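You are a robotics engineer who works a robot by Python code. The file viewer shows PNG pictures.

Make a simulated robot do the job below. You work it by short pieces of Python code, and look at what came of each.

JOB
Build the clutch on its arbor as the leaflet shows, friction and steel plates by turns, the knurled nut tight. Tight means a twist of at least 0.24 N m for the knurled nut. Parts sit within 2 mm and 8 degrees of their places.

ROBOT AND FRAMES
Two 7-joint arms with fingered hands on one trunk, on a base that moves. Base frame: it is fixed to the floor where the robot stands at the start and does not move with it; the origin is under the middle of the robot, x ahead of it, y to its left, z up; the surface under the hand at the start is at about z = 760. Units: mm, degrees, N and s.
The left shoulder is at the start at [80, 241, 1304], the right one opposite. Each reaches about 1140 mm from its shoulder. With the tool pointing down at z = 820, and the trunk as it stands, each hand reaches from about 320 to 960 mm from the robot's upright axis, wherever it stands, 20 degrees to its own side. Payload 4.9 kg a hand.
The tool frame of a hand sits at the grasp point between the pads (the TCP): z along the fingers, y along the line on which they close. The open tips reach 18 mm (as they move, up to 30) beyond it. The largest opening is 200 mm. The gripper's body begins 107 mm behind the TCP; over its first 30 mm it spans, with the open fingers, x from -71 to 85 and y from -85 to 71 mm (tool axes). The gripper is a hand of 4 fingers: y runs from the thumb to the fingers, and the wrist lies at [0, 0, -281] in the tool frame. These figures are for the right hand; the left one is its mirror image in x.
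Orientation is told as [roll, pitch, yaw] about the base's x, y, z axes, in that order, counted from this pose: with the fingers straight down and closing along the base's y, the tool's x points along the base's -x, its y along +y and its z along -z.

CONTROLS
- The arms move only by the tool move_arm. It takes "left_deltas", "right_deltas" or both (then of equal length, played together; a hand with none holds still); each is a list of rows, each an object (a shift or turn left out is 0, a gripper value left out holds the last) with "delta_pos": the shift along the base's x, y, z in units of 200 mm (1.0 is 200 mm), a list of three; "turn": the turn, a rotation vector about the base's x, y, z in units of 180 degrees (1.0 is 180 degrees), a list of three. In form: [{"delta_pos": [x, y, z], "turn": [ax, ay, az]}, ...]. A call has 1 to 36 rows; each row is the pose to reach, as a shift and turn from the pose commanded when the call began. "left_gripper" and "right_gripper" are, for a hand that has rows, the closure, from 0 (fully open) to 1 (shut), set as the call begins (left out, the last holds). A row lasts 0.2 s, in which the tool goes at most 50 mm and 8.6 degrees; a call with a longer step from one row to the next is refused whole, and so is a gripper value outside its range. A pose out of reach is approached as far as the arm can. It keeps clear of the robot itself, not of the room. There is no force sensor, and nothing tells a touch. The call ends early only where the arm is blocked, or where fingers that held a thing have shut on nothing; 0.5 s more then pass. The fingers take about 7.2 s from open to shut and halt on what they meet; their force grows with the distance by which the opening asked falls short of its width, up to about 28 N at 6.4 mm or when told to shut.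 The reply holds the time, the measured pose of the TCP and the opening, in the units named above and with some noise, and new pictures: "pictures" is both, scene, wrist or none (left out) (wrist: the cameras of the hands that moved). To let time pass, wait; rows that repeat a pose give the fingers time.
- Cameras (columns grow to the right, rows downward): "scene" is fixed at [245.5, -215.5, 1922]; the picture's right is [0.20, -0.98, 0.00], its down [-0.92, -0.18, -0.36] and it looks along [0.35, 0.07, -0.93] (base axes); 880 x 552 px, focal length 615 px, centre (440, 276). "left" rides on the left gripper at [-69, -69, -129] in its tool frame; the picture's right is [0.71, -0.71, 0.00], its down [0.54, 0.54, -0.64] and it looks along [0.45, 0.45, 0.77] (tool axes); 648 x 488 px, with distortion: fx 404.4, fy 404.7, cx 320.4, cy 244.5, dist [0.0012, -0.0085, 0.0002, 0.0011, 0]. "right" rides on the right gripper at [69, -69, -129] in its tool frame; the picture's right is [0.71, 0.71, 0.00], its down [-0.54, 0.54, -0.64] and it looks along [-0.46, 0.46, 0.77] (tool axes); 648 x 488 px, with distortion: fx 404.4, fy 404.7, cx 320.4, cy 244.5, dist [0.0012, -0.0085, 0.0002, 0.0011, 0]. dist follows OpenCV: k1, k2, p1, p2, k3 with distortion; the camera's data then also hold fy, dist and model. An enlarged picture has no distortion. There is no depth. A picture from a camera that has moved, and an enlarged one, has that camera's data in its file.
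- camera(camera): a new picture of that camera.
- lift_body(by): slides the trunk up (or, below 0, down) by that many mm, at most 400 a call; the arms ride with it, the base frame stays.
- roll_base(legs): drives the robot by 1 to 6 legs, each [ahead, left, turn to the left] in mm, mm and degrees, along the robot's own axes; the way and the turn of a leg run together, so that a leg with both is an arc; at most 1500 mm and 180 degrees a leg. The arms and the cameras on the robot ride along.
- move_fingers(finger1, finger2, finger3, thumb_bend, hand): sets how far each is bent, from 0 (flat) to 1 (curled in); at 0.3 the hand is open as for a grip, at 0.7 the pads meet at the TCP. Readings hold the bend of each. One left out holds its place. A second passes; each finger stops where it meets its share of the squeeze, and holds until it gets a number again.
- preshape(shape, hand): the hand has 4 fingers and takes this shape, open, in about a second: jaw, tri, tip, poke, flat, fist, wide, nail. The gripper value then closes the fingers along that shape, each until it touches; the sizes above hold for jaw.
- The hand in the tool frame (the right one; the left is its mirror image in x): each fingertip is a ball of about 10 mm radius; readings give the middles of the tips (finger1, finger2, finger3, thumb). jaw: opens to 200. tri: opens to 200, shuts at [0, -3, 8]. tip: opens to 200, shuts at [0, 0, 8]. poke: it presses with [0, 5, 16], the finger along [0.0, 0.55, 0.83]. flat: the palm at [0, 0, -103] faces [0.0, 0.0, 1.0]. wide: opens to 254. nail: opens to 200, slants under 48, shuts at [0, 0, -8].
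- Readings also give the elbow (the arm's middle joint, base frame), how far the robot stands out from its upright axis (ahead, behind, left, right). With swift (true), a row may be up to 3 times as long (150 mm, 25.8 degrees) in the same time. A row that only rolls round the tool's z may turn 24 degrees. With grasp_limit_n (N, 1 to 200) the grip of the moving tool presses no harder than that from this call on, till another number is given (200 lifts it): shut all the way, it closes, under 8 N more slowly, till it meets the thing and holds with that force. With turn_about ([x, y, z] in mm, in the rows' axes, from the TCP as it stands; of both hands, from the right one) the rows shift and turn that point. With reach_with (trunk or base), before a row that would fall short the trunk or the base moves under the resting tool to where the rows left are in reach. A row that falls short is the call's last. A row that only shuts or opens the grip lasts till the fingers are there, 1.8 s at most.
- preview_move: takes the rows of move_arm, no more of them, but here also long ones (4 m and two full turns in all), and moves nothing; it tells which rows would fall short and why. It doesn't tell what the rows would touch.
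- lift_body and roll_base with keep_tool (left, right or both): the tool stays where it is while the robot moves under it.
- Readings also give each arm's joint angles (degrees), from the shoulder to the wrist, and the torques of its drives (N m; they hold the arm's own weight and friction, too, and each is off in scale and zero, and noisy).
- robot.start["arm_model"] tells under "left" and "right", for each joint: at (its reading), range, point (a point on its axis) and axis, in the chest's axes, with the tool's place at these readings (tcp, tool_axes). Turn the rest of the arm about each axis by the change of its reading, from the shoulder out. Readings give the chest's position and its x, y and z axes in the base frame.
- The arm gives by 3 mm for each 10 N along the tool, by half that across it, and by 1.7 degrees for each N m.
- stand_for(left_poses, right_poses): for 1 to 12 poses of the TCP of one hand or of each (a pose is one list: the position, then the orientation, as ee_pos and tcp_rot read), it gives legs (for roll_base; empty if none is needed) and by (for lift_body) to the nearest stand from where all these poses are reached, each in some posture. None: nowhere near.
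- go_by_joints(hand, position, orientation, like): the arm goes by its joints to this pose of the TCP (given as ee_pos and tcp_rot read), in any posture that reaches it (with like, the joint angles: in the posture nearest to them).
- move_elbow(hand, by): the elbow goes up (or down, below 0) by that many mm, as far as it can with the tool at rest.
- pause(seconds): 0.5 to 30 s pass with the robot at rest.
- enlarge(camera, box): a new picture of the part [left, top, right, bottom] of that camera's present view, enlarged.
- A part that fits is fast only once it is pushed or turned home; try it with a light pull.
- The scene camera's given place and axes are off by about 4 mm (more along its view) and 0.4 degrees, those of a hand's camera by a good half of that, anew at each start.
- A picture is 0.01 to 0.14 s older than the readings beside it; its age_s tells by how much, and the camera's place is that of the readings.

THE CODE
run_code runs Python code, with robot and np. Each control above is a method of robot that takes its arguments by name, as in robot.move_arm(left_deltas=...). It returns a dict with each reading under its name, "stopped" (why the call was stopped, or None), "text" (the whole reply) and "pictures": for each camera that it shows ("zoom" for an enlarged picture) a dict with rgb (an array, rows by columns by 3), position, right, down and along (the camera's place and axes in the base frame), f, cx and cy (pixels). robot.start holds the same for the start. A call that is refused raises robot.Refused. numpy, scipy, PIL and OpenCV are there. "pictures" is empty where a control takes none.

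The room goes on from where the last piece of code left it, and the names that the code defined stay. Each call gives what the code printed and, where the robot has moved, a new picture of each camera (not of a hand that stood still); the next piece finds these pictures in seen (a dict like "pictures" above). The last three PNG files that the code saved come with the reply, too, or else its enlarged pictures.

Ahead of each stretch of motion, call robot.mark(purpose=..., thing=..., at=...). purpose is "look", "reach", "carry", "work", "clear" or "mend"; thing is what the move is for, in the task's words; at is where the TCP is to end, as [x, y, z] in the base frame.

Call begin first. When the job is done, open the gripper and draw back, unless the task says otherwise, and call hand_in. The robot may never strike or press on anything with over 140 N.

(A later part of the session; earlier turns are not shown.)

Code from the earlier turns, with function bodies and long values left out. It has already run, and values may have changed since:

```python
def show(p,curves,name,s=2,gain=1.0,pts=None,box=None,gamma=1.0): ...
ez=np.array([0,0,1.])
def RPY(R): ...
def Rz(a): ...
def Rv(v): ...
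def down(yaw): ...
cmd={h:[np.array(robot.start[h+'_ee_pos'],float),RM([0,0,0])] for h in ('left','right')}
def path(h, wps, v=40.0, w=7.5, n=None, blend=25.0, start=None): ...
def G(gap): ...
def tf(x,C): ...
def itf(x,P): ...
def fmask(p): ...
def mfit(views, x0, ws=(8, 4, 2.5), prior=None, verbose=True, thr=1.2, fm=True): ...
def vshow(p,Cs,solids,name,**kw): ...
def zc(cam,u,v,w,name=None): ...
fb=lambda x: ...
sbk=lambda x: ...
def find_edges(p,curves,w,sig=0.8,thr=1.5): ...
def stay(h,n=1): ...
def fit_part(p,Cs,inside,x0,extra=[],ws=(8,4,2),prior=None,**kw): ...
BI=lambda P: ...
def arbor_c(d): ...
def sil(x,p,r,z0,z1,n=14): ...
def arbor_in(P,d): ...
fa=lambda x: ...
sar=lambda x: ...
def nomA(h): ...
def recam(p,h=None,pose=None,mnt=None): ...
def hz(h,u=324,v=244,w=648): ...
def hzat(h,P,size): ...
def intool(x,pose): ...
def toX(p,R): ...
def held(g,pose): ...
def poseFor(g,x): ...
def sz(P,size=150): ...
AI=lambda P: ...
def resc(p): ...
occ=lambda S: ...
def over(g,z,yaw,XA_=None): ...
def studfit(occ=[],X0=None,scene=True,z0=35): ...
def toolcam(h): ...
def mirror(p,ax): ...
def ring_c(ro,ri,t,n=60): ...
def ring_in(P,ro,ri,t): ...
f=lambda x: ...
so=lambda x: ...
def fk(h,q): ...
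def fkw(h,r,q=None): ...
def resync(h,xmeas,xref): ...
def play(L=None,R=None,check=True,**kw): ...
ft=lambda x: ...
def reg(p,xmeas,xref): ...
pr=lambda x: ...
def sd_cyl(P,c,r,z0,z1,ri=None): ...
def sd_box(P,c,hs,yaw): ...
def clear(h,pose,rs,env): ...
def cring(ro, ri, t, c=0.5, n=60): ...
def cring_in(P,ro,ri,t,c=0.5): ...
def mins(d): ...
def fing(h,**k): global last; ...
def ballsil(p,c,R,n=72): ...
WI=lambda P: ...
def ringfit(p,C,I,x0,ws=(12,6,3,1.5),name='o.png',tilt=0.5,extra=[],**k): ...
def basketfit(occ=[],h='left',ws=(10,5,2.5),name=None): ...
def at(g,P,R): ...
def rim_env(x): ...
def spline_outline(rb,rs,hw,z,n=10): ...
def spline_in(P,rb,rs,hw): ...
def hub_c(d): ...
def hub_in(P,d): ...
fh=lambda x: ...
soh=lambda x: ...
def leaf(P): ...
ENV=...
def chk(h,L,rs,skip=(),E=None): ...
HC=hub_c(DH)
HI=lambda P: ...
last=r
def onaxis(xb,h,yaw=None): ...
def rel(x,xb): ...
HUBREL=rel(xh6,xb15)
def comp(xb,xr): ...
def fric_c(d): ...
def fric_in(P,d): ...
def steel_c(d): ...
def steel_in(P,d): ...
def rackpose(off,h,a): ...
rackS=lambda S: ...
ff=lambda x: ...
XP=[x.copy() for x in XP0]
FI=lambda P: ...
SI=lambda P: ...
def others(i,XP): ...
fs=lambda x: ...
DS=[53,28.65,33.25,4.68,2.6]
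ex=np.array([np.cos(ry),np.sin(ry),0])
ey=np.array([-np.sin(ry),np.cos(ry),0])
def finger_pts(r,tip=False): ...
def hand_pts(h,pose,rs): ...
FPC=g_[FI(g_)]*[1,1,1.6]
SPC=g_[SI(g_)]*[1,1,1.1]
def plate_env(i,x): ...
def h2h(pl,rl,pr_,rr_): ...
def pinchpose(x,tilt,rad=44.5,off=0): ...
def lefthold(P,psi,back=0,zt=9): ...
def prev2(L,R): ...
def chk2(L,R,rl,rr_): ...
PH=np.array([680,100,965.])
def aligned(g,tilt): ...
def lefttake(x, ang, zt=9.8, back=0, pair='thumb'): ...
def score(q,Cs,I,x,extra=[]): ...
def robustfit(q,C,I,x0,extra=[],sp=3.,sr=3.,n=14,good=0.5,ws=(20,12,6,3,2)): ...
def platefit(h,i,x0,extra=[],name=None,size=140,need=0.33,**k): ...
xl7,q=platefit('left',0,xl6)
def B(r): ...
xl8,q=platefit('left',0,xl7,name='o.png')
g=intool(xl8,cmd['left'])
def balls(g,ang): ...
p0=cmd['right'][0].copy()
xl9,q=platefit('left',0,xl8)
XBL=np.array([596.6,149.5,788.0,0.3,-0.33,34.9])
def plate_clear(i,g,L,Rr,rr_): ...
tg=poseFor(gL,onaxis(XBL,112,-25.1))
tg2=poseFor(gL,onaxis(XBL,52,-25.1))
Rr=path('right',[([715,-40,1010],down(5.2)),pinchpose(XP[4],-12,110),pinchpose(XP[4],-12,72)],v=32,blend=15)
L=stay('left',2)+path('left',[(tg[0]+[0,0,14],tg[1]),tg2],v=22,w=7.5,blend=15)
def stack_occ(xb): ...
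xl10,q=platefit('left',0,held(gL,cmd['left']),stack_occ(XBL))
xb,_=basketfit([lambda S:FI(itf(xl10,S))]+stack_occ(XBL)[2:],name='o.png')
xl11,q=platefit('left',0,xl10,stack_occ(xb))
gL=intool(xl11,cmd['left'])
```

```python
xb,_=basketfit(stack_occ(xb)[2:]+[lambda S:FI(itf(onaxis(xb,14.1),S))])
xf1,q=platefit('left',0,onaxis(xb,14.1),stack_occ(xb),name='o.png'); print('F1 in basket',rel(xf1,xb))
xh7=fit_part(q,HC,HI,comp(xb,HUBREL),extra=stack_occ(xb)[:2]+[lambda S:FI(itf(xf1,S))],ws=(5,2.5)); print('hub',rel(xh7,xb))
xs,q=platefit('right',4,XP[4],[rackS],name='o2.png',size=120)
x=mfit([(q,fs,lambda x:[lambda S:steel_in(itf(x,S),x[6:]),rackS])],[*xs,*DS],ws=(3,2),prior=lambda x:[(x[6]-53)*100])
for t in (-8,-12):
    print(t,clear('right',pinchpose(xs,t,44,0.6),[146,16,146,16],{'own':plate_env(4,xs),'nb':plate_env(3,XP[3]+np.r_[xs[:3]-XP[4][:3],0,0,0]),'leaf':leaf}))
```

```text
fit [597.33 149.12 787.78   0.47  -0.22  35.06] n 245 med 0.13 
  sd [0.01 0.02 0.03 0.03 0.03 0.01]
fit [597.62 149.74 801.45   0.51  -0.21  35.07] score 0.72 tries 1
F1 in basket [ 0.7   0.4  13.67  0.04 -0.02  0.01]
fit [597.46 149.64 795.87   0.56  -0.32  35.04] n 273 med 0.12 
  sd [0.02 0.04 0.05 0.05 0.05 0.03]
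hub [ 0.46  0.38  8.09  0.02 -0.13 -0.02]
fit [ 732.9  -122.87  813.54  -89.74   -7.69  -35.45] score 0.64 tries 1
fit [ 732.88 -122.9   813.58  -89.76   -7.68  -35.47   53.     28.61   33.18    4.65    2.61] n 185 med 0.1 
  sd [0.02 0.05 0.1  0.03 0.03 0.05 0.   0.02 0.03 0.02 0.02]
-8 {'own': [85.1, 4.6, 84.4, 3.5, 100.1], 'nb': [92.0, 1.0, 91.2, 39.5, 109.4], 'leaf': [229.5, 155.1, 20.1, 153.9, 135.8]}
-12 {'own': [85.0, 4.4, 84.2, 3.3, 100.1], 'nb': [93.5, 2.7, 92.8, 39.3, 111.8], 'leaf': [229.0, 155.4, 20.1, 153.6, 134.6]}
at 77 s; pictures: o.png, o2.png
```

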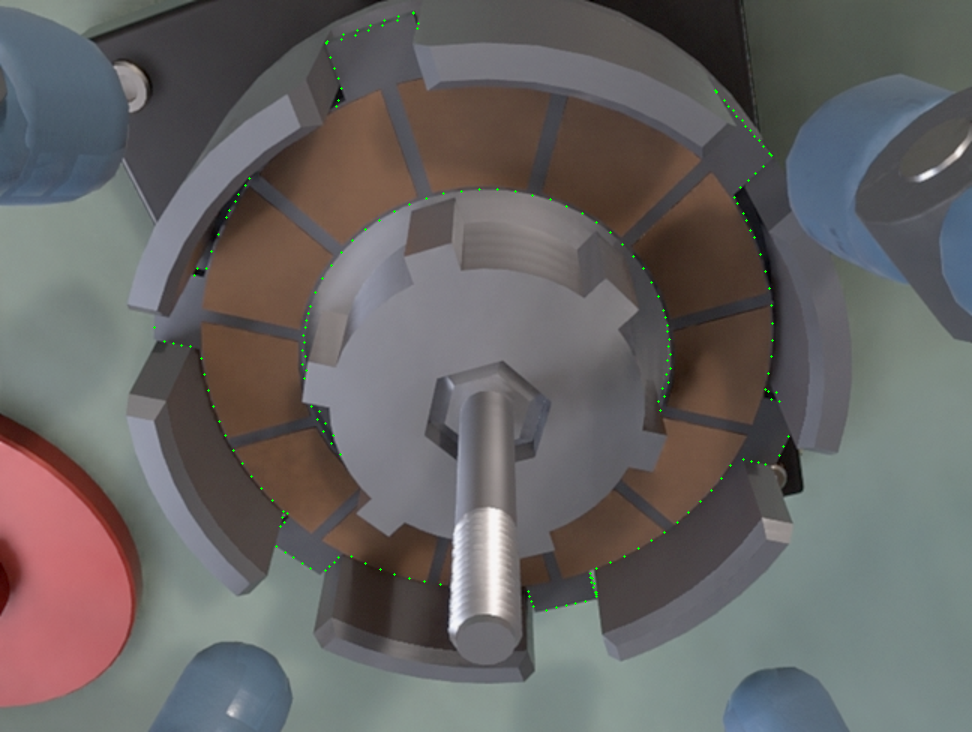

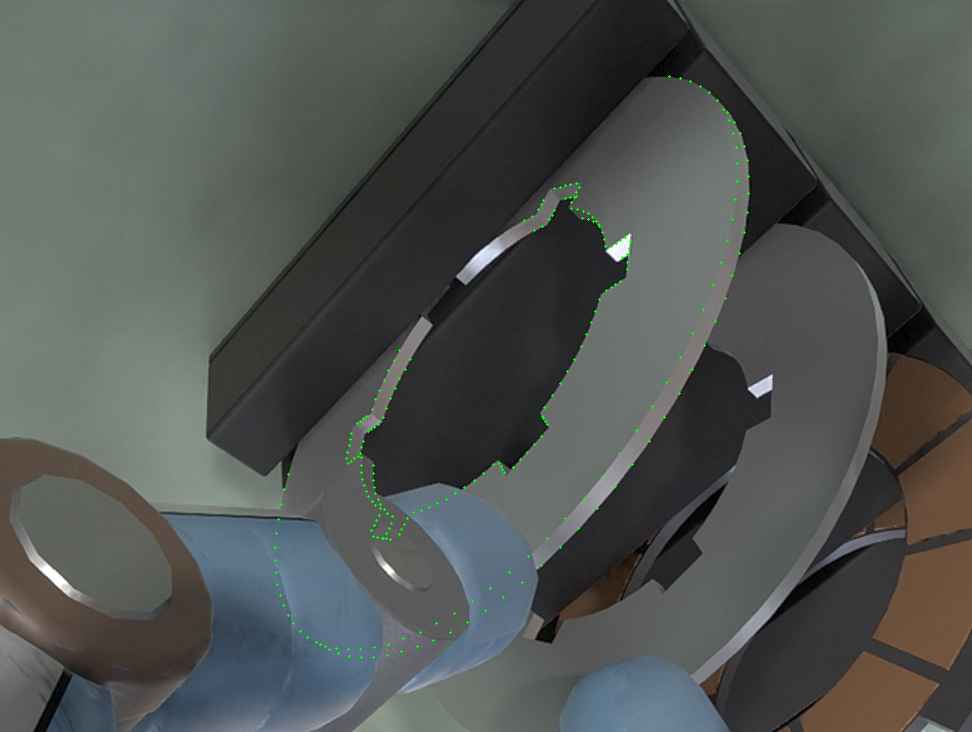

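```python
DS=[53,28.62,33.2,4.66,2.6]; STC=steel_c(DS)
XP[0]=None
STACK=[(0,rel(xf1,xb))]
def stack_occ(xb): return [lambda S:AI(itf(xb,S)),lambda S:BI(itf(xb,S)),lambda S:HI(itf(comp(xb,HUBREL),S))]+[(lambda S,i=i,x=comp(xb,xr):(FI if i<3 else SI)(itf(x,S))) for i,xr in STACK[-1:]]
L=path('left',[(cmd['left'][0]+[0,0,62],None),lefthold(PH,-40.5,60)],v=30,w=7.8,blend=18)
Rr=path('right',[pinchpose(xs,-11,58,0.4),pinchpose(xs,-11,44,0.4)],v=8,blend=3); Rr=stay('right',len(L)-len(Rr))+Rr
assert chk('left',L,[79,75,79,75])>5 and chk2(L,Rr,[79]*4,[140,17,140,17])>10
robot.mark(purpose='reach',thing='first steel plate',at=[float(a) for a in Rr[-1][0]])
r=play(L=L,R=Rr,lg=G(128),quiet=True)
r=play(R=stay('right'),rg=1.0)
xs1,q=platefit('right',4,xs,[rackS],size=120)
```

```text
clear {'basket': 20.2, 'stud': 16.2, 'rack': 27.8}
hand to hand 136.8
right cmd [ 733.02 -124.18  866.37] [11.   0.   5.2] | read [730.0, -122.1, 869.1] [10.9, 0.2, 5.2] gap 0.0 bend [0.14, 0.71, 0.14, 0.71]
   tips [[131.5, -0.1, -0.4], [0.0, 7.5, 6.7], [-133.9, -0.5, -3.2], [-0.6, -7.5, 7.6]] 
   q [38.0, 73.9, -92.5, 89.0, -98.6, 79.5, 135.5] tq [-0.46, 38.19, 19.59, 1.31, 0.8, -0.42, 0.7]
t 82.1 stopped None
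fit [ 732.81 -123.06  814.49  -88.2    -7.49  -35.58] score 0.64 tries 1
at 82 s; pictures: scene, right, left, 213_zoom.png
```

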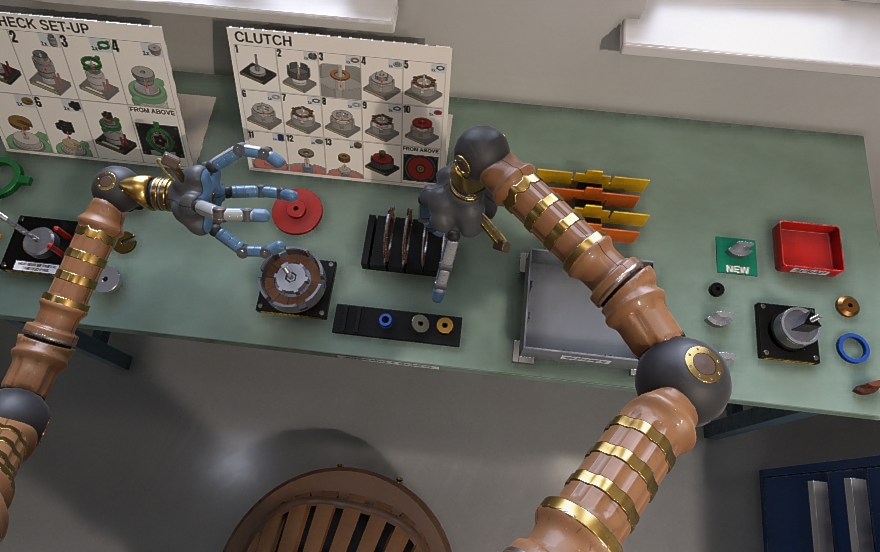

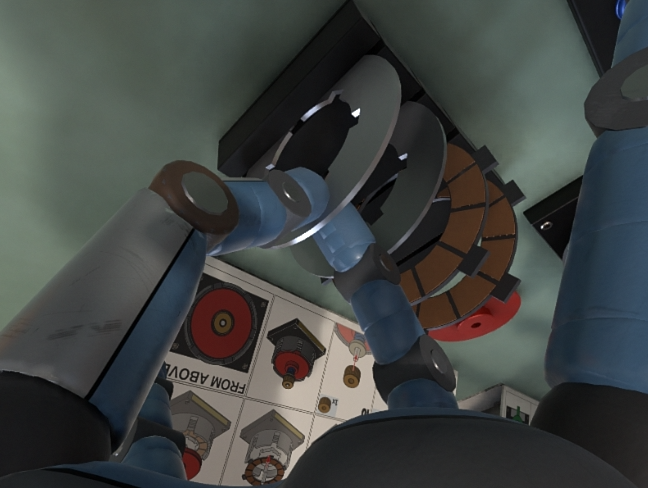

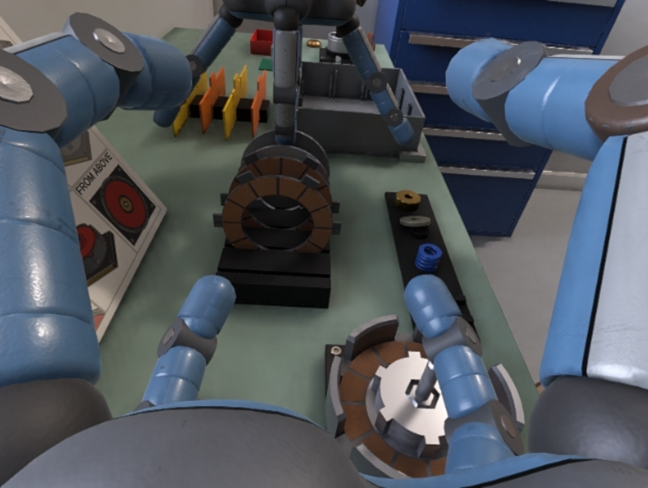

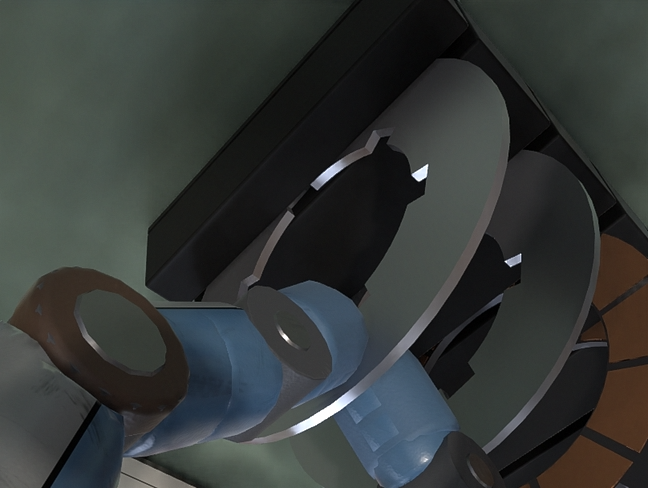

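```python
def liftout(tilt,H_):
    c=cmd['right'][0]+cmd['right'][1]@[0,0,9]
    def ps(P,t): R=Rv(-ex*t)@down(5.2); return np.array(P)-R@[0,0,9],R
    A=[ps(c+ez*d,tilt*f) for d,f in ((3,.9),(10,.55),(18,.2),(30,0),(50,0))]
    end=ps(PH+ez*44,0)
    if H_>100: Bp=path('right',[ps(c+ez*(H_+12),0),end],v=32,blend=20,start=A[-1])
    else: Bp=path('right',[ps(c+ez*H_,0),ps(PH+ez*32-ey*45+ex*10,0),end],v=28,blend=18,start=A[-1])
    return A+Bp
Rr=liftout(-11,140); gR=aligned(intool(xs1,cmd['right']),-9.3); print(gR[0],gR[1][:,2])
XP[4]=None
def vs_rack(i,g,Rr):
    m=min(plate_env(j,XP[j])(tf(held(g,p),(FPC if i<3 else SPC)[::7])).min() for j in range(5) if XP[j] is not None for p in Rr[3:]) if any(x is not None for x in XP) else 99
    print('to other plates',m); return m
assert vs_rack(4,gR,Rr)>10 and chk2(stay('left'),Rr,[74]*4,[114,12,114,12])>10
robot.mark(purpose='carry',thing='first steel plate',at=[float(a) for a in Rr[-1][0]])
r=play(R=Rr)
xs2,q=platefit('right',4,held(gR,cmd['right']),size=125)
xl,q=platefit('left',4,xs2+[-.7,.7,2.2,0,0,0],name='o.png',size=125)
x=mfit([(q,fs,lambda x:[lambda S:steel_in(itf(x,S),x[6:])])],[*xl,*DS],ws=(3,2),prior=lambda x:[(x[6]-53)*100])
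```

```text
[ 0.11 -1.86 52.01] [-0.01  1.    0.  ]
to other plates 35.68216528163764
hand to hand 32.8
right cmd [ 680.  100. 1018.] [0.  0.  5.2] | read [677.8, 103.3, 1020.6] [-0.2, -0.1, 5.2] gap 0.1 bend [0.26, 0.71, 0.19, 0.71]
   tips [[116.0, -0.5, 7.3], [0.0, 7.5, 6.7], [-122.3, 1.1, 4.3], [-0.6, -7.5, 7.6]] 
   q [11.1, 87.1, -86.5, 86.7, -93.5, 93.2, 160.1] tq [-0.13, 42.51, 20.28, -1.74, 0.63, 0.04, 0.5]
t 86.0 stopped None
fit [680.08  97.56 966.05 -91.    -8.02 -35.32] score 0.63 tries 1
fit [678.93  98.5  968.09 -90.66  -8.21 -35.01] score 0.78 tries 1
fit [678.93  98.39 968.06 -90.67  -8.2  -35.02  53.    28.65  33.22   4.69   2.8 ] n 306 med 0.13 
  sd [0.01 0.06 0.02 0.04 0.08 0.04 0.   0.01 0.02 0.01 0.04]
at 86 s; pictures: scene, right, o.png
```

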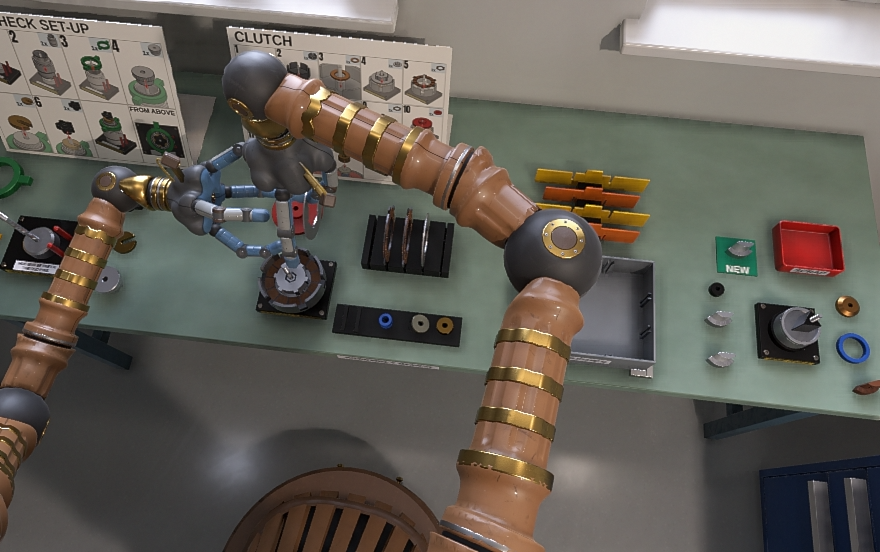

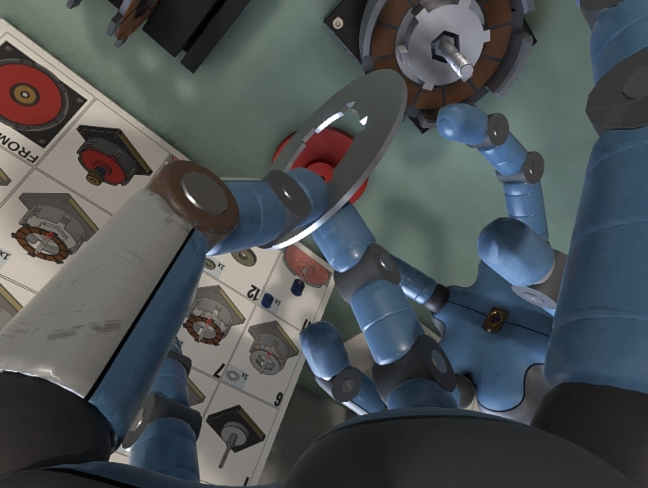

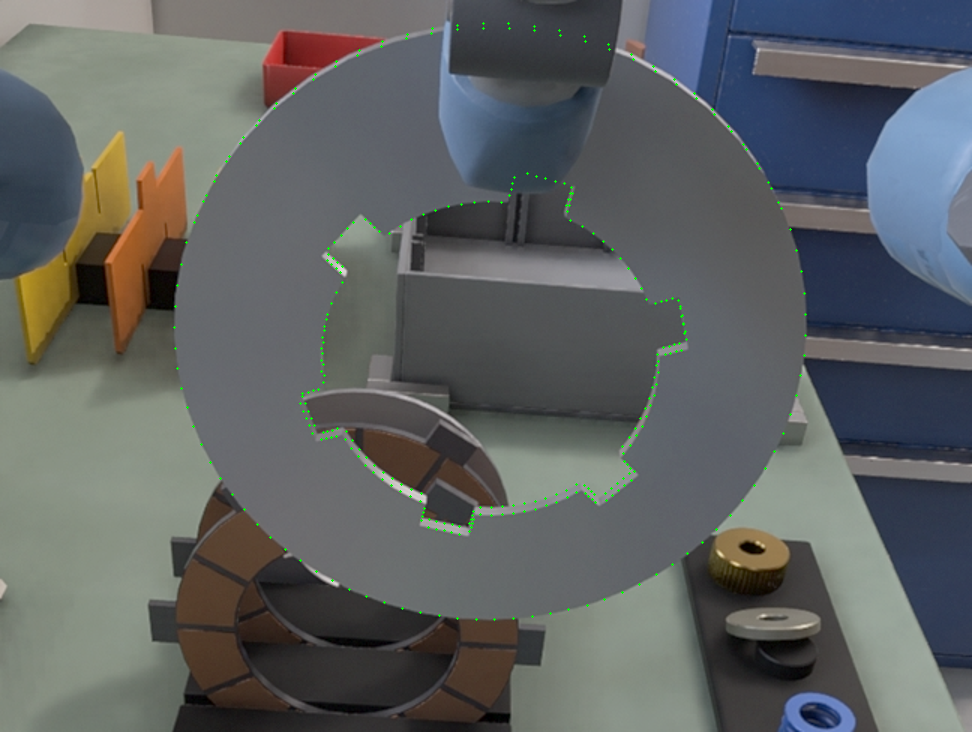

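```python
tl=lefttake(xl,0,12.8,pair='f1'); print(tl[0],RPY(tl[1]))
L=path('left',[lefttake(xl,0,12.8,25,'f1'),tl],v=18,blend=5)
assert chk2(L,stay('right'),[74]*4,[114,12,114,12])>8 and chk('left',L,[74]*4)>10 and chk('left',L,[73]*4,E={'plate':plate_env(4,xl)})>4
robot.mark(purpose='reach',thing='first steel plate',at=[float(a) for a in tl[0]])
r=play(L=L,quiet=True)
xl,q=platefit('left',4,xl,size=125); g=intool(xl,cmd['left']); print('in left tool',g[0],g[1][:,2])
assert np.linalg.norm(g[0]-[-0.9,-0.4,12.4])<2.0
r=play(L=stay('left'),lg=G(94))
xl,q=platefit('left',4,xl,size=125,name='o.png'); g=intool(xl,cmd['left']); print('in left tool',g[0],g[1][:,2]); balls(g,0)
```

```text
[677.35 111.2  966.97] [-91.35 -40.18   6.05]
hand to hand 26.8
clear {'stud': 12.6}
clear {'plate': 9.7}
fit [679.39  98.72 969.28 -90.41  -8.6  -34.95] score 0.77 tries 1
in left tool [-2.05 -1.   12.65] [ 0.   -0.01 -1.  ]
left cmd [677.35 111.2  966.97] [-91.35 -40.18   6.05] | read [677.4, 115.4, 968.3] [-91.9, -40.2, 6.6] gap 87.3 bend [0.54, 0.54, 0.58, 0.52]
   tips [[-51.4, 0.6, 6.9], [0.7, 50.3, 7.6], [41.4, -0.2, 3.9], [0.0, -52.5, 6.6]] 
   q [62.1, 33.7, -71.2, 87.9, 121.1, -73.6, 58.1] tq [-4.15, 18.37, 6.21, 12.51, 1.24, -0.29, -0.01]
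t 88.5 stopped None
fit [671.86  90.66 966.87 -93.73 -18.93 -21.  ] score 0.69 tries 4
in left tool [ 5.89 -4.37 19.95] [ 0.13 -0.01 -0.99]
ball in plate frame [59.31 -3.04  3.58]
ball in plate frame [14.41 52.94  9.46]
ball in plate frame [-31.57   8.05  19.03]
ball in plate frame [  2.03 -49.11  11.25]
at 89 s; pictures: scene, left, o.png
```

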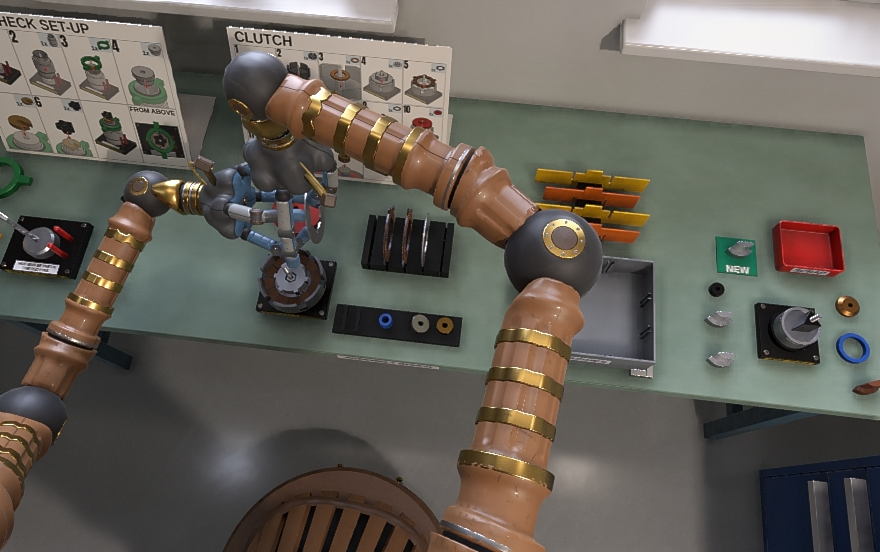

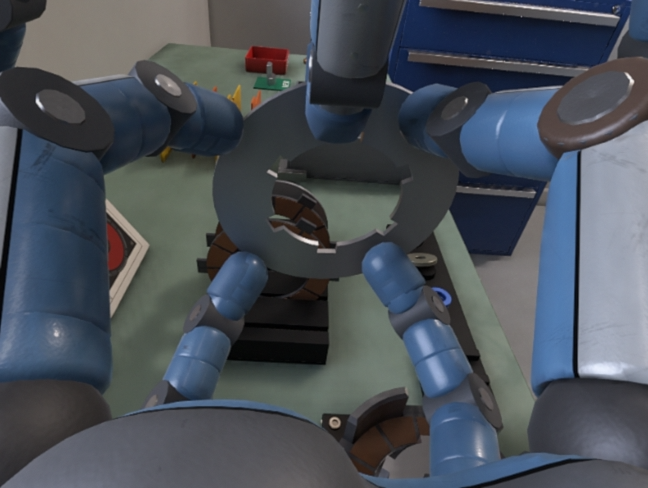

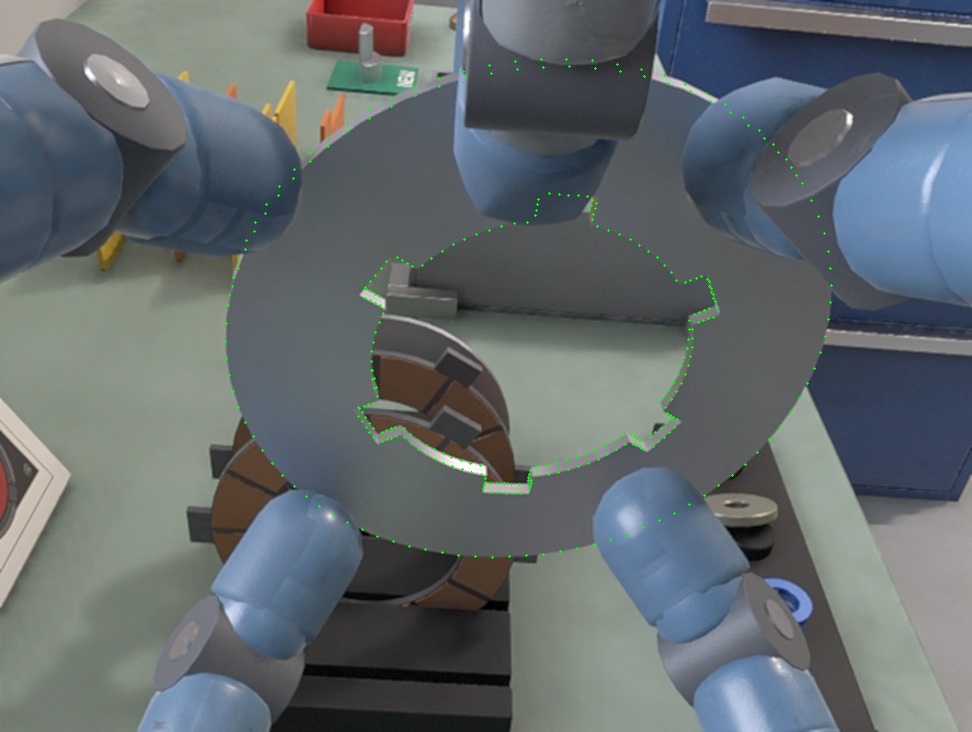

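```python
robot.mark(purpose='mend',thing='first steel plate',at=[677,107,967])
xs3,q=platefit('right',4,xl+[1,-1,-2,0,0,0],size=125,need=0.1); print(intool(xs3,cmd['right'])[0],last['right_fingertips'])
r=play(L=stay('left'),lg=G(126))
xs3,q=platefit('right',4,xs2,size=125,name='o2.png',need=0.1); print(intool(xs3,cmd['right'])[0])
xl,q=platefit('left',4,xs3+[-.7,.7,2.8,0,0,0],size=125,name='o.png'); g=intool(xl,cmd['left']); print('in left tool',g[0],g[1][:,2]); balls(g,0)
```

```text
fit [674.26  92.44 966.4  -94.55 -18.65 -21.33] score 0.68 tries 2
[ 6.4  -7.01 51.6 ] [[116.0, -0.5, 7.3], [1.1, 7.9, 6.4], [-122.3, 1.1, 4.3], [-0.6, -7.5, 7.6]]
left cmd [677.35 111.2  966.97] [-91.35 -40.18   6.05] | read [676.4, 114.4, 968.5] [-91.8, -40.1, 6.3] gap 126.2 bend [0.45, 0.45, 0.45, 0.45]
   tips [[-73.6, -0.2, 8.4], [-0.1, 72.3, 7.8], [72.2, 0.2, 7.8], [0.0, -72.9, 8.5]] 
   q [62.1, 33.7, -71.4, 88.0, 120.9, -73.6, 58.1] tq [-2.06, 20.37, 7.97, 13.02, 2.0, 0.26, 0.14]
t 89.5 stopped None
fit [677.72  95.88 966.17 -92.13 -14.26 -28.45] score 0.66 tries 2
[ 2.64 -3.89 51.83]
fit [676.65  96.7  968.74 -91.46 -14.77 -28.1 ] score 0.8 tries 1
in left tool [ 0.55 -2.44 14.41] [ 0.07 -0.02 -1.  ]
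ball in plate frame [75.18 -1.77 -0.9 ]
ball in plate frame [ 5.47 74.26  3.24]
ball in plate frame [-70.     5.83  10.09]
ball in plate frame [ -1.62 -70.74   5.96]
at 90 s; pictures: scene, left, o2.png, o.png
```

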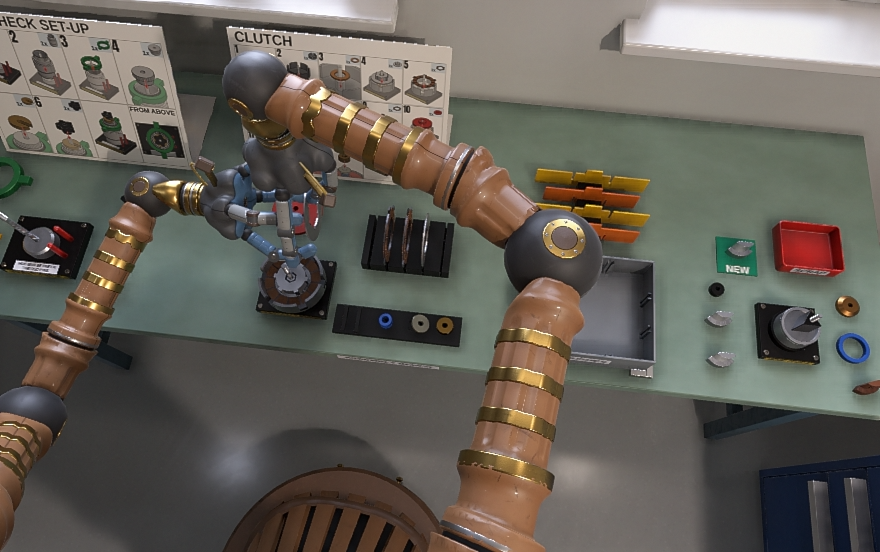

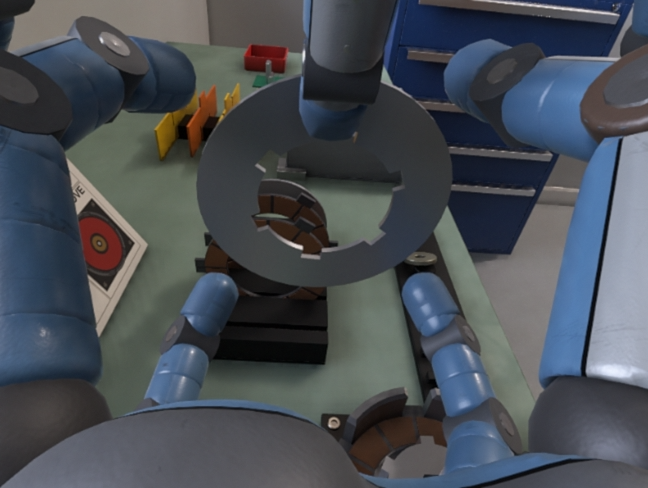

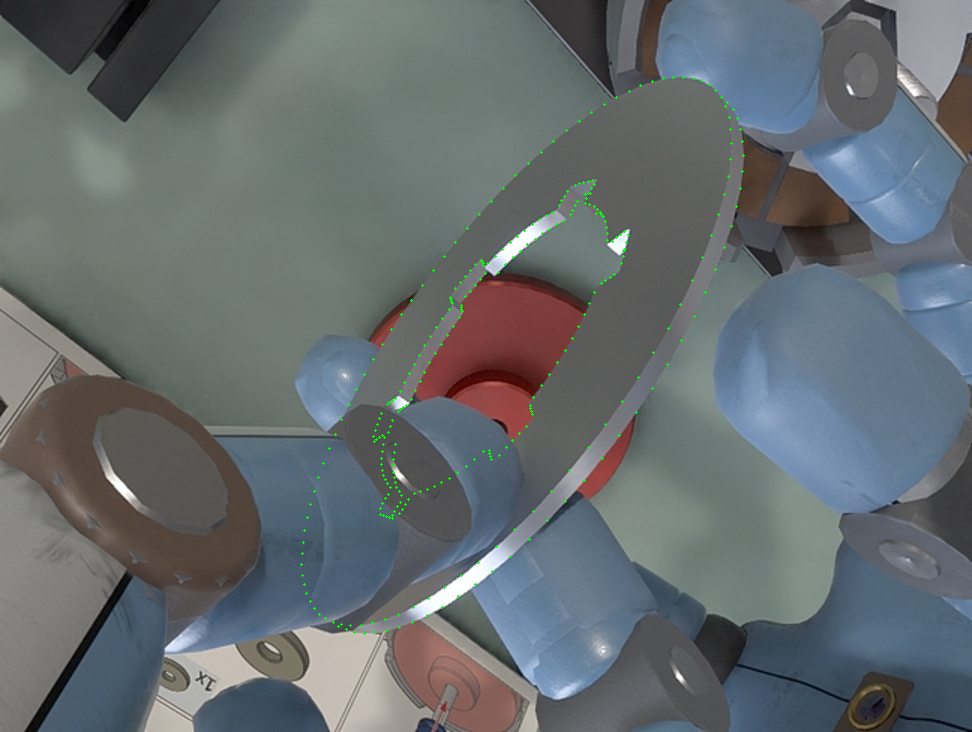

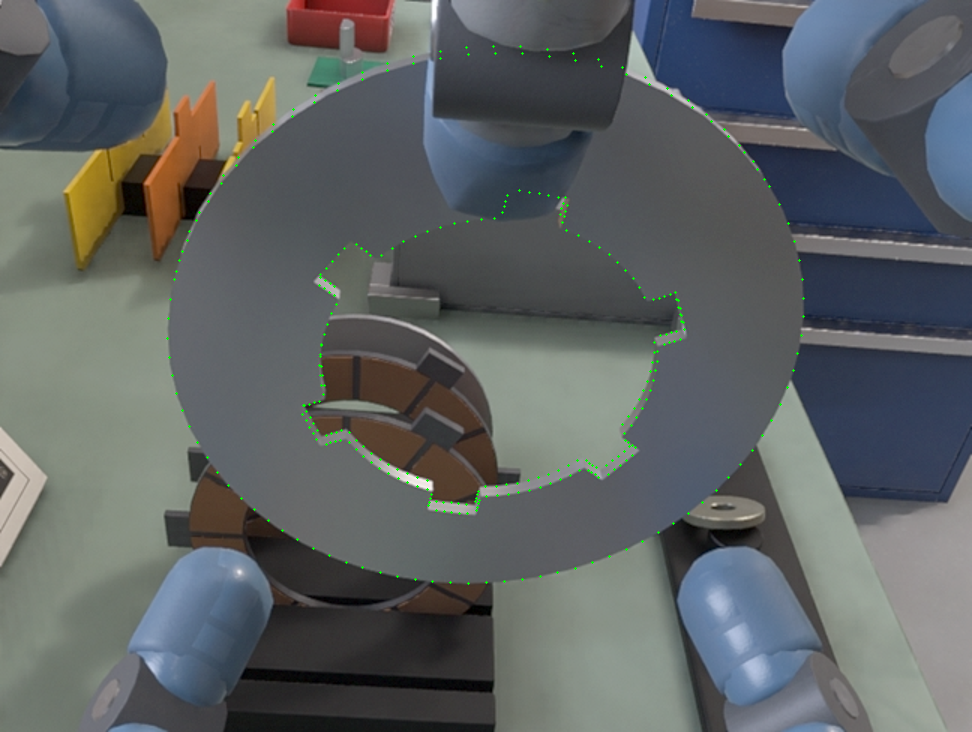

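```python
xl,q=platefit('left',4,xl,size=125)
tl=lefttake(xl,-2,9.0,pair='f1'); print(tl[0],RPY(tl[1]))
L=path('left',[tl],v=4,w=2.5)
assert chk2(L,stay('right'),[74]*4,[114,12,114,12])>8 and chk('left',L,[74]*4)>6
r=play(L=L,quiet=True)
xl,q=platefit('left',4,xl,size=125); g=intool(xl,cmd['left']); print('in left tool',g[0],g[1][:,2]); balls(g,0)
assert np.linalg.norm(g[0][:2]-[-0.9,-0.4])<1.8 and 7.8<g[0][2]<10.3 and np.linalg.norm(g[1][:2,2])<0.025
r=fing('left',finger1=B(59.3),finger2=B(59.3),finger3=B(59.3),thumb_bend=B(59.3))
xl,q=platefit('left',4,xl,size=125,name='o.png'); g=intool(xl,cmd['left']); print('in left tool',g[0],g[1][:,2]); balls(g,0)
```

```text
fit [676.64  96.71 968.75 -91.45 -14.77 -28.11] score 0.79 tries 1
[674.78 105.47 967.45] [-93.41 -39.23  11.33]
hand to hand 29.7
clear {'stud': 11.9, 'rack': 59.5}
fit [677.43  97.33 968.35 -91.57 -14.73 -27.87] score 0.77 tries 1
in left tool [-1.34  0.44  8.49] [ 0.  0. -1.]
ball in plate frame [73.06 -3.94 -1.47]
ball in plate frame [ 2.49 71.42 -0.68]
ball in plate frame [-72.61   2.24  -0.75]
ball in plate frame [ -3.36 -73.66  -1.65]
left cmd [674.78 105.47 967.45] [-93.41 -39.23  11.33] | read [673.3, 108.0, 968.4] [-93.4, -39.4, 11.3] gap 70.2 bend [0.5, 0.5, 0.5, 0.5]
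   tips [[-61.0, 0.0, 8.3], [0.4, 60.1, 8.3], [60.8, -0.1, 7.6], [0.3, -60.3, 7.5]] 
   q [65.2, 30.1, -72.5, 91.5, 118.4, -70.5, 59.9] tq [-1.72, 18.47, 7.57, 13.58, 2.01, 0.29, 0.06]
t 92.4 stopped None
fit [676.84  97.8  968.57 -91.43 -14.2  -28.13] score 0.72 tries 1
in left tool [-1.11 -0.07  7.95] [-0.01  0.   -1.  ]
ball in plate frame [60.74 -2.81 -1.49]
ball in plate frame [ 1.84 59.75 -1.72]
ball in plate frame [-60.97   2.06  -1.51]
ball in plate frame [ -2.97 -60.56  -1.19]
at 92 s; pictures: scene, left, o.png
```

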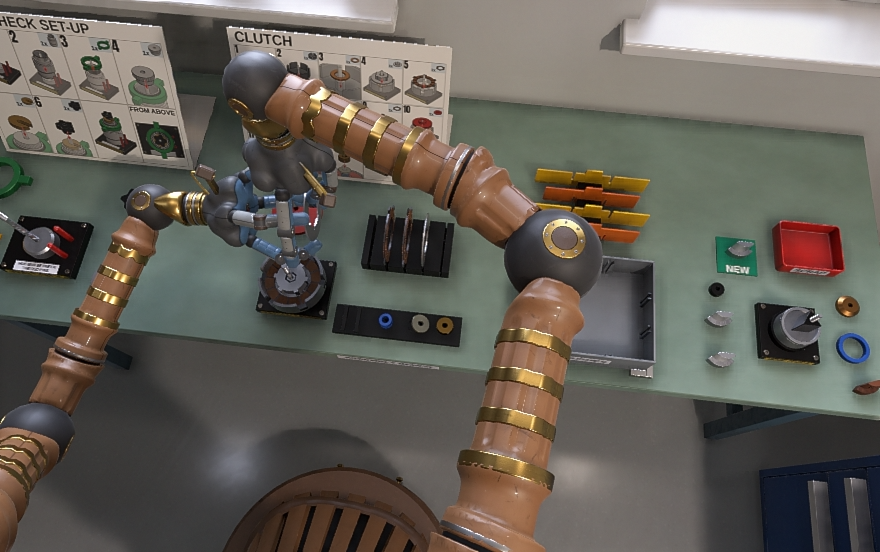

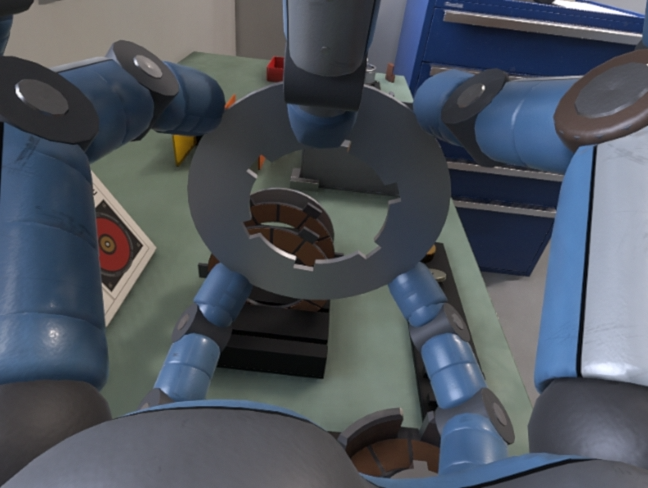

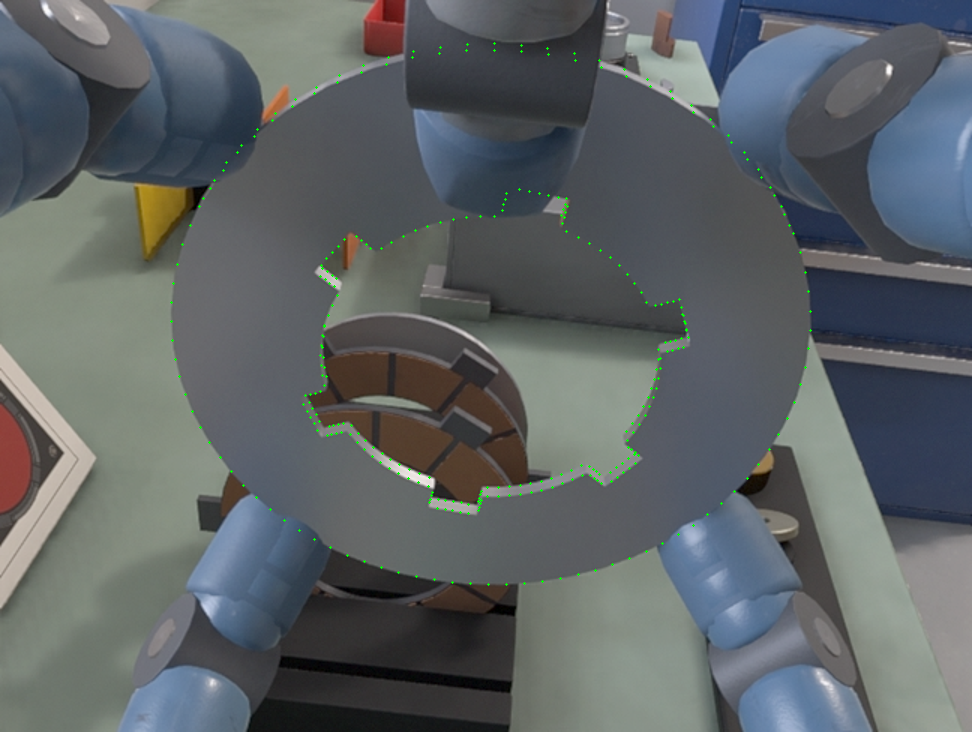

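```python
def fing4(h,a,b=None):
    b=a if b is None else b
    return fing(h,finger1=B(a),finger2=B(b),finger3=B(a),thumb_bend=B(b))
r=fing4('left',57.2)
xl,q=platefit('left',4,xl,size=125); g=intool(xl,cmd['left']); print('in left tool',g[0],g[1][:,2]); balls(g,0)
P=cmd['left'][0]+cmd['left'][1]@[58,0,8]
show(hzat('right',P,45),[],'o2.png',s=1.5,gamma=.8)
```

```text
left cmd [674.78 105.47 967.45] [-93.41 -39.23  11.33] | read [673.2, 107.8, 968.3] [-93.6, -39.6, 11.3] gap 68.9 bend [0.49, 0.49, 0.5, 0.51]
   tips [[-60.0, -0.3, 9.0], [-1.5, 62.1, 8.7], [59.5, 1.0, 9.1], [0.9, -56.6, 9.0]] 
   q [65.2, 30.1, -72.5, 91.5, 118.4, -70.5, 59.7] tq [-2.59, 18.09, 7.57, 12.44, 1.37, 0.42, 0.13]
t 93.5 stopped None
fit [678.48  97.47 967.69 -92.15 -12.84 -29.84] score 0.74 tries 1
in left tool [-1.74  1.62  8.49] [-0.01  0.02 -1.  ]
ball in plate frame [59.09 -3.92 -1.33]
ball in plate frame [ 2.32 60.06 -0.55]
ball in plate frame [-60.32   0.68  -2.87]
ball in plate frame [ -3.32 -58.51  -3.15]
at 93 s; pictures: scene, o2.png
```

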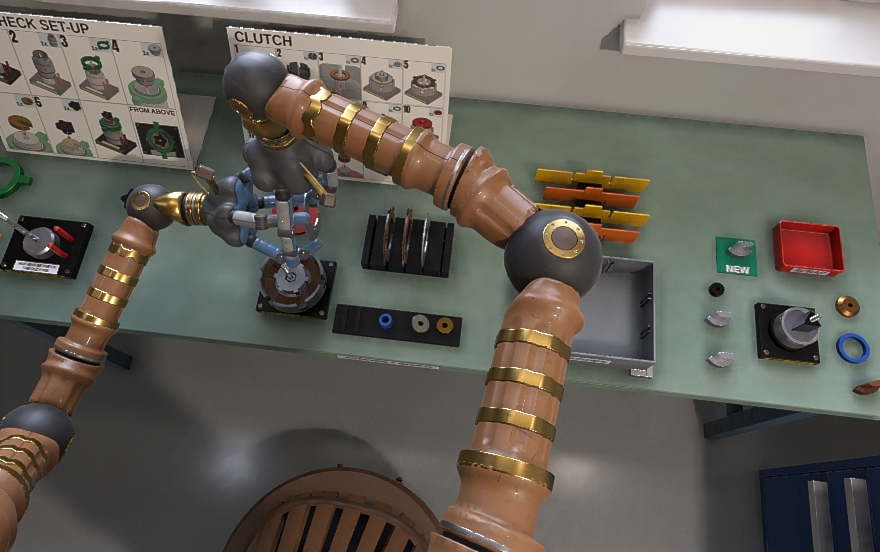

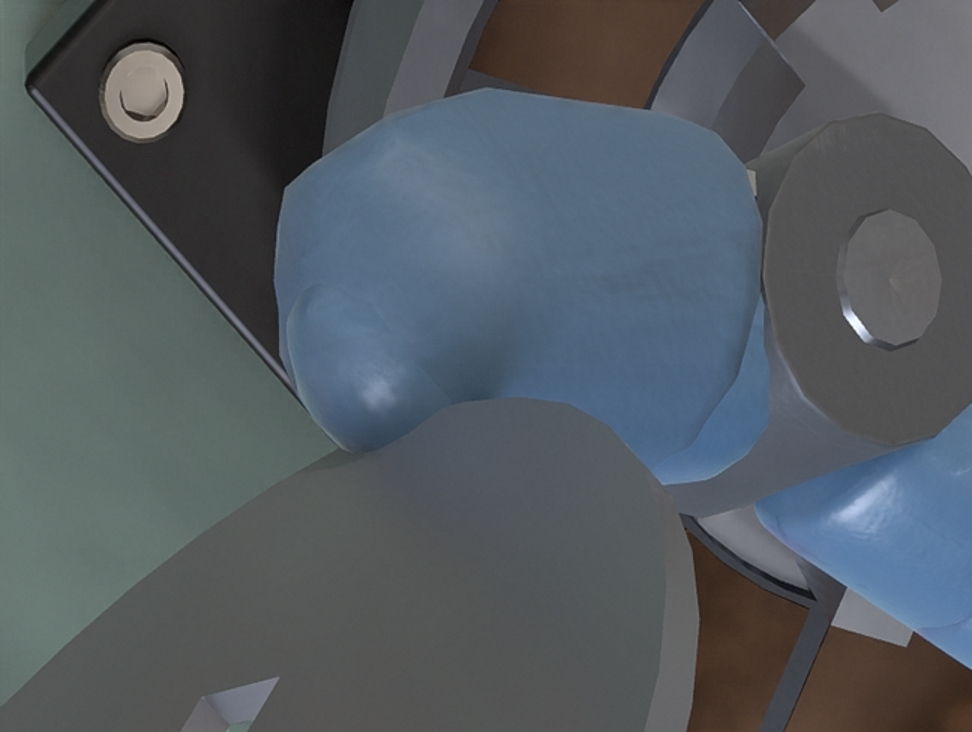

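```python
def release_right(i,xl,g,rl,name):
    robot.mark(purpose='clear',thing=name,at=[float(a) for a in cmd['right'][0]+[0,0,32]])
    p0=cmd['right'][0].copy()
    Rr=[(p0+[0,0,d],cmd['right'][1]) for d in (0,0,0.5,5,15,26,32)]
    assert chk2(stay('left'),Rr,rl,[114,17,114,17])>5
    play(R=Rr,rg=G(13),quiet=True)
    x,q=platefit('left',i,xl); gL=intool(x,cmd['left']); print('in left tool',gL[0],gL[1][:,2],last['left_fingertips'])
    assert np.linalg.norm(gL[0]-g[0])<3
    return gL
gL=release_right(4,xl,g,[63]*4,'first steel plate')
XBL=np.array([597.3,149.7,788.0,0.3,-0.2,35.0]); XB=XBL.copy()
tg=poseFor(gL,onaxis(XBL,112,-25)); tg2=poseFor(gL,onaxis(XBL,55,-25)); print(RPY(tg[1]))
Rr=path('right',[([712,-30,1020],down(5.2)),([727,-65,965],down(5.2))],v=32,blend=15)
L=stay('left',2)+path('left',[(tg[0]+[0,0,14],tg[1]),tg2],v=22,w=7.5,blend=15)
assert chk2(L,Rr,[63]*4,[146,17,146,17])>8 and chk('left',L,[63]*4)>1 and plate_clear(4,gL,L,Rr,[146,17,146,17])>4 and chk('right',Rr,[146,17,146,17])>10
robot.mark(purpose='carry',thing='first steel plate',at=[597,150,847])
r=play(L=L,R=Rr)
xl,q=platefit('left',4,held(gL,cmd['left']),stack_occ(XBL),size=125); gL=intool(xl,cmd['left']); print('in left tool',gL[0],gL[1][:,2])
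xb,_=basketfit([lambda S:SI(itf(xl,S))]+stack_occ(XBL)[2:],name='o.png'); print('plate in hub frame',rel(xl,comp(xb,HUBREL)))
```

```text
hand to hand 24.9
fit [678.75  97.45 967.   -92.51 -12.56 -29.74] score 0.81 tries 1
in left tool [-1.51  2.33  8.52] [-0.01  0.03 -1.  ] [[-60.8, 1.3, 9.1], [0.0, 61.3, 9.6], [60.2, 2.1, 9.1], [0.4, -56.4, 7.5]]
[  1.83  -0.7  -26.89]
hand to hand 30.2
clear {'basket': 3.5, 'stud': 14.7, 'base': 54.8, 'tray': 50.7}
plate clear {'stud': 23.4, 'basket': 14.9, 'rack': 68.6, 'right': 8.0}
clear {'leaf': 48.2}
left cmd [594.5  147.82 851.42] [  1.83  -0.7  -26.89] | read [592.1, 148.0, 852.1] [1.6, -0.8, -27.1] gap 68.8 bend [0.49, 0.49, 0.5, 0.51]
   tips [[-60.8, 1.3, 9.1], [0.0, 61.3, 9.6], [60.2, 2.1, 9.1], [0.4, -56.4, 7.5]] 
   q [46.4, 70.7, -98.9, 114.6, 66.8, -90.7, 132.7] tq [-1.51, 24.3, 13.75, 6.5, -0.28, 0.13, 0.06]
right cmd [727. -65. 965.] [0.  0.  5.2] | read [723.9, -61.6, 966.8] [-0.1, -0.1, 5.3] gap 13.0 bend [0.0, 0.68, 0.0, 0.67]
   tips [[145.8, 0.3, -12.6], [0.0, 15.8, 7.9], [-145.9, 0.1, -12.9], [0.3, -15.7, 8.1]] 
   q [27.8, 83.5, -89.6, 90.9, -96.8, 90.2, 147.7] tq [-0.46, 39.79, 19.76, -1.71, 0.46, 0.09, 0.53]
t 100.5 stopped None
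fit [597.13 149.35 842.74   0.25  -0.29 -24.96] score 0.82 tries 1
in left tool [-1.55  2.28  8.78] [-0.01  0.03 -1.  ]
fit [597.99 150.34 787.47   0.29  -0.19  35.05] n 111 med 0.12 
  sd [0.02 0.03 0.05 0.04 0.04 0.02]
plate in hub frame [ -1.34  -0.55  47.18  -0.06  -0.02 -60.04]
at 100 s; pictures: scene, right, left, o.png
```

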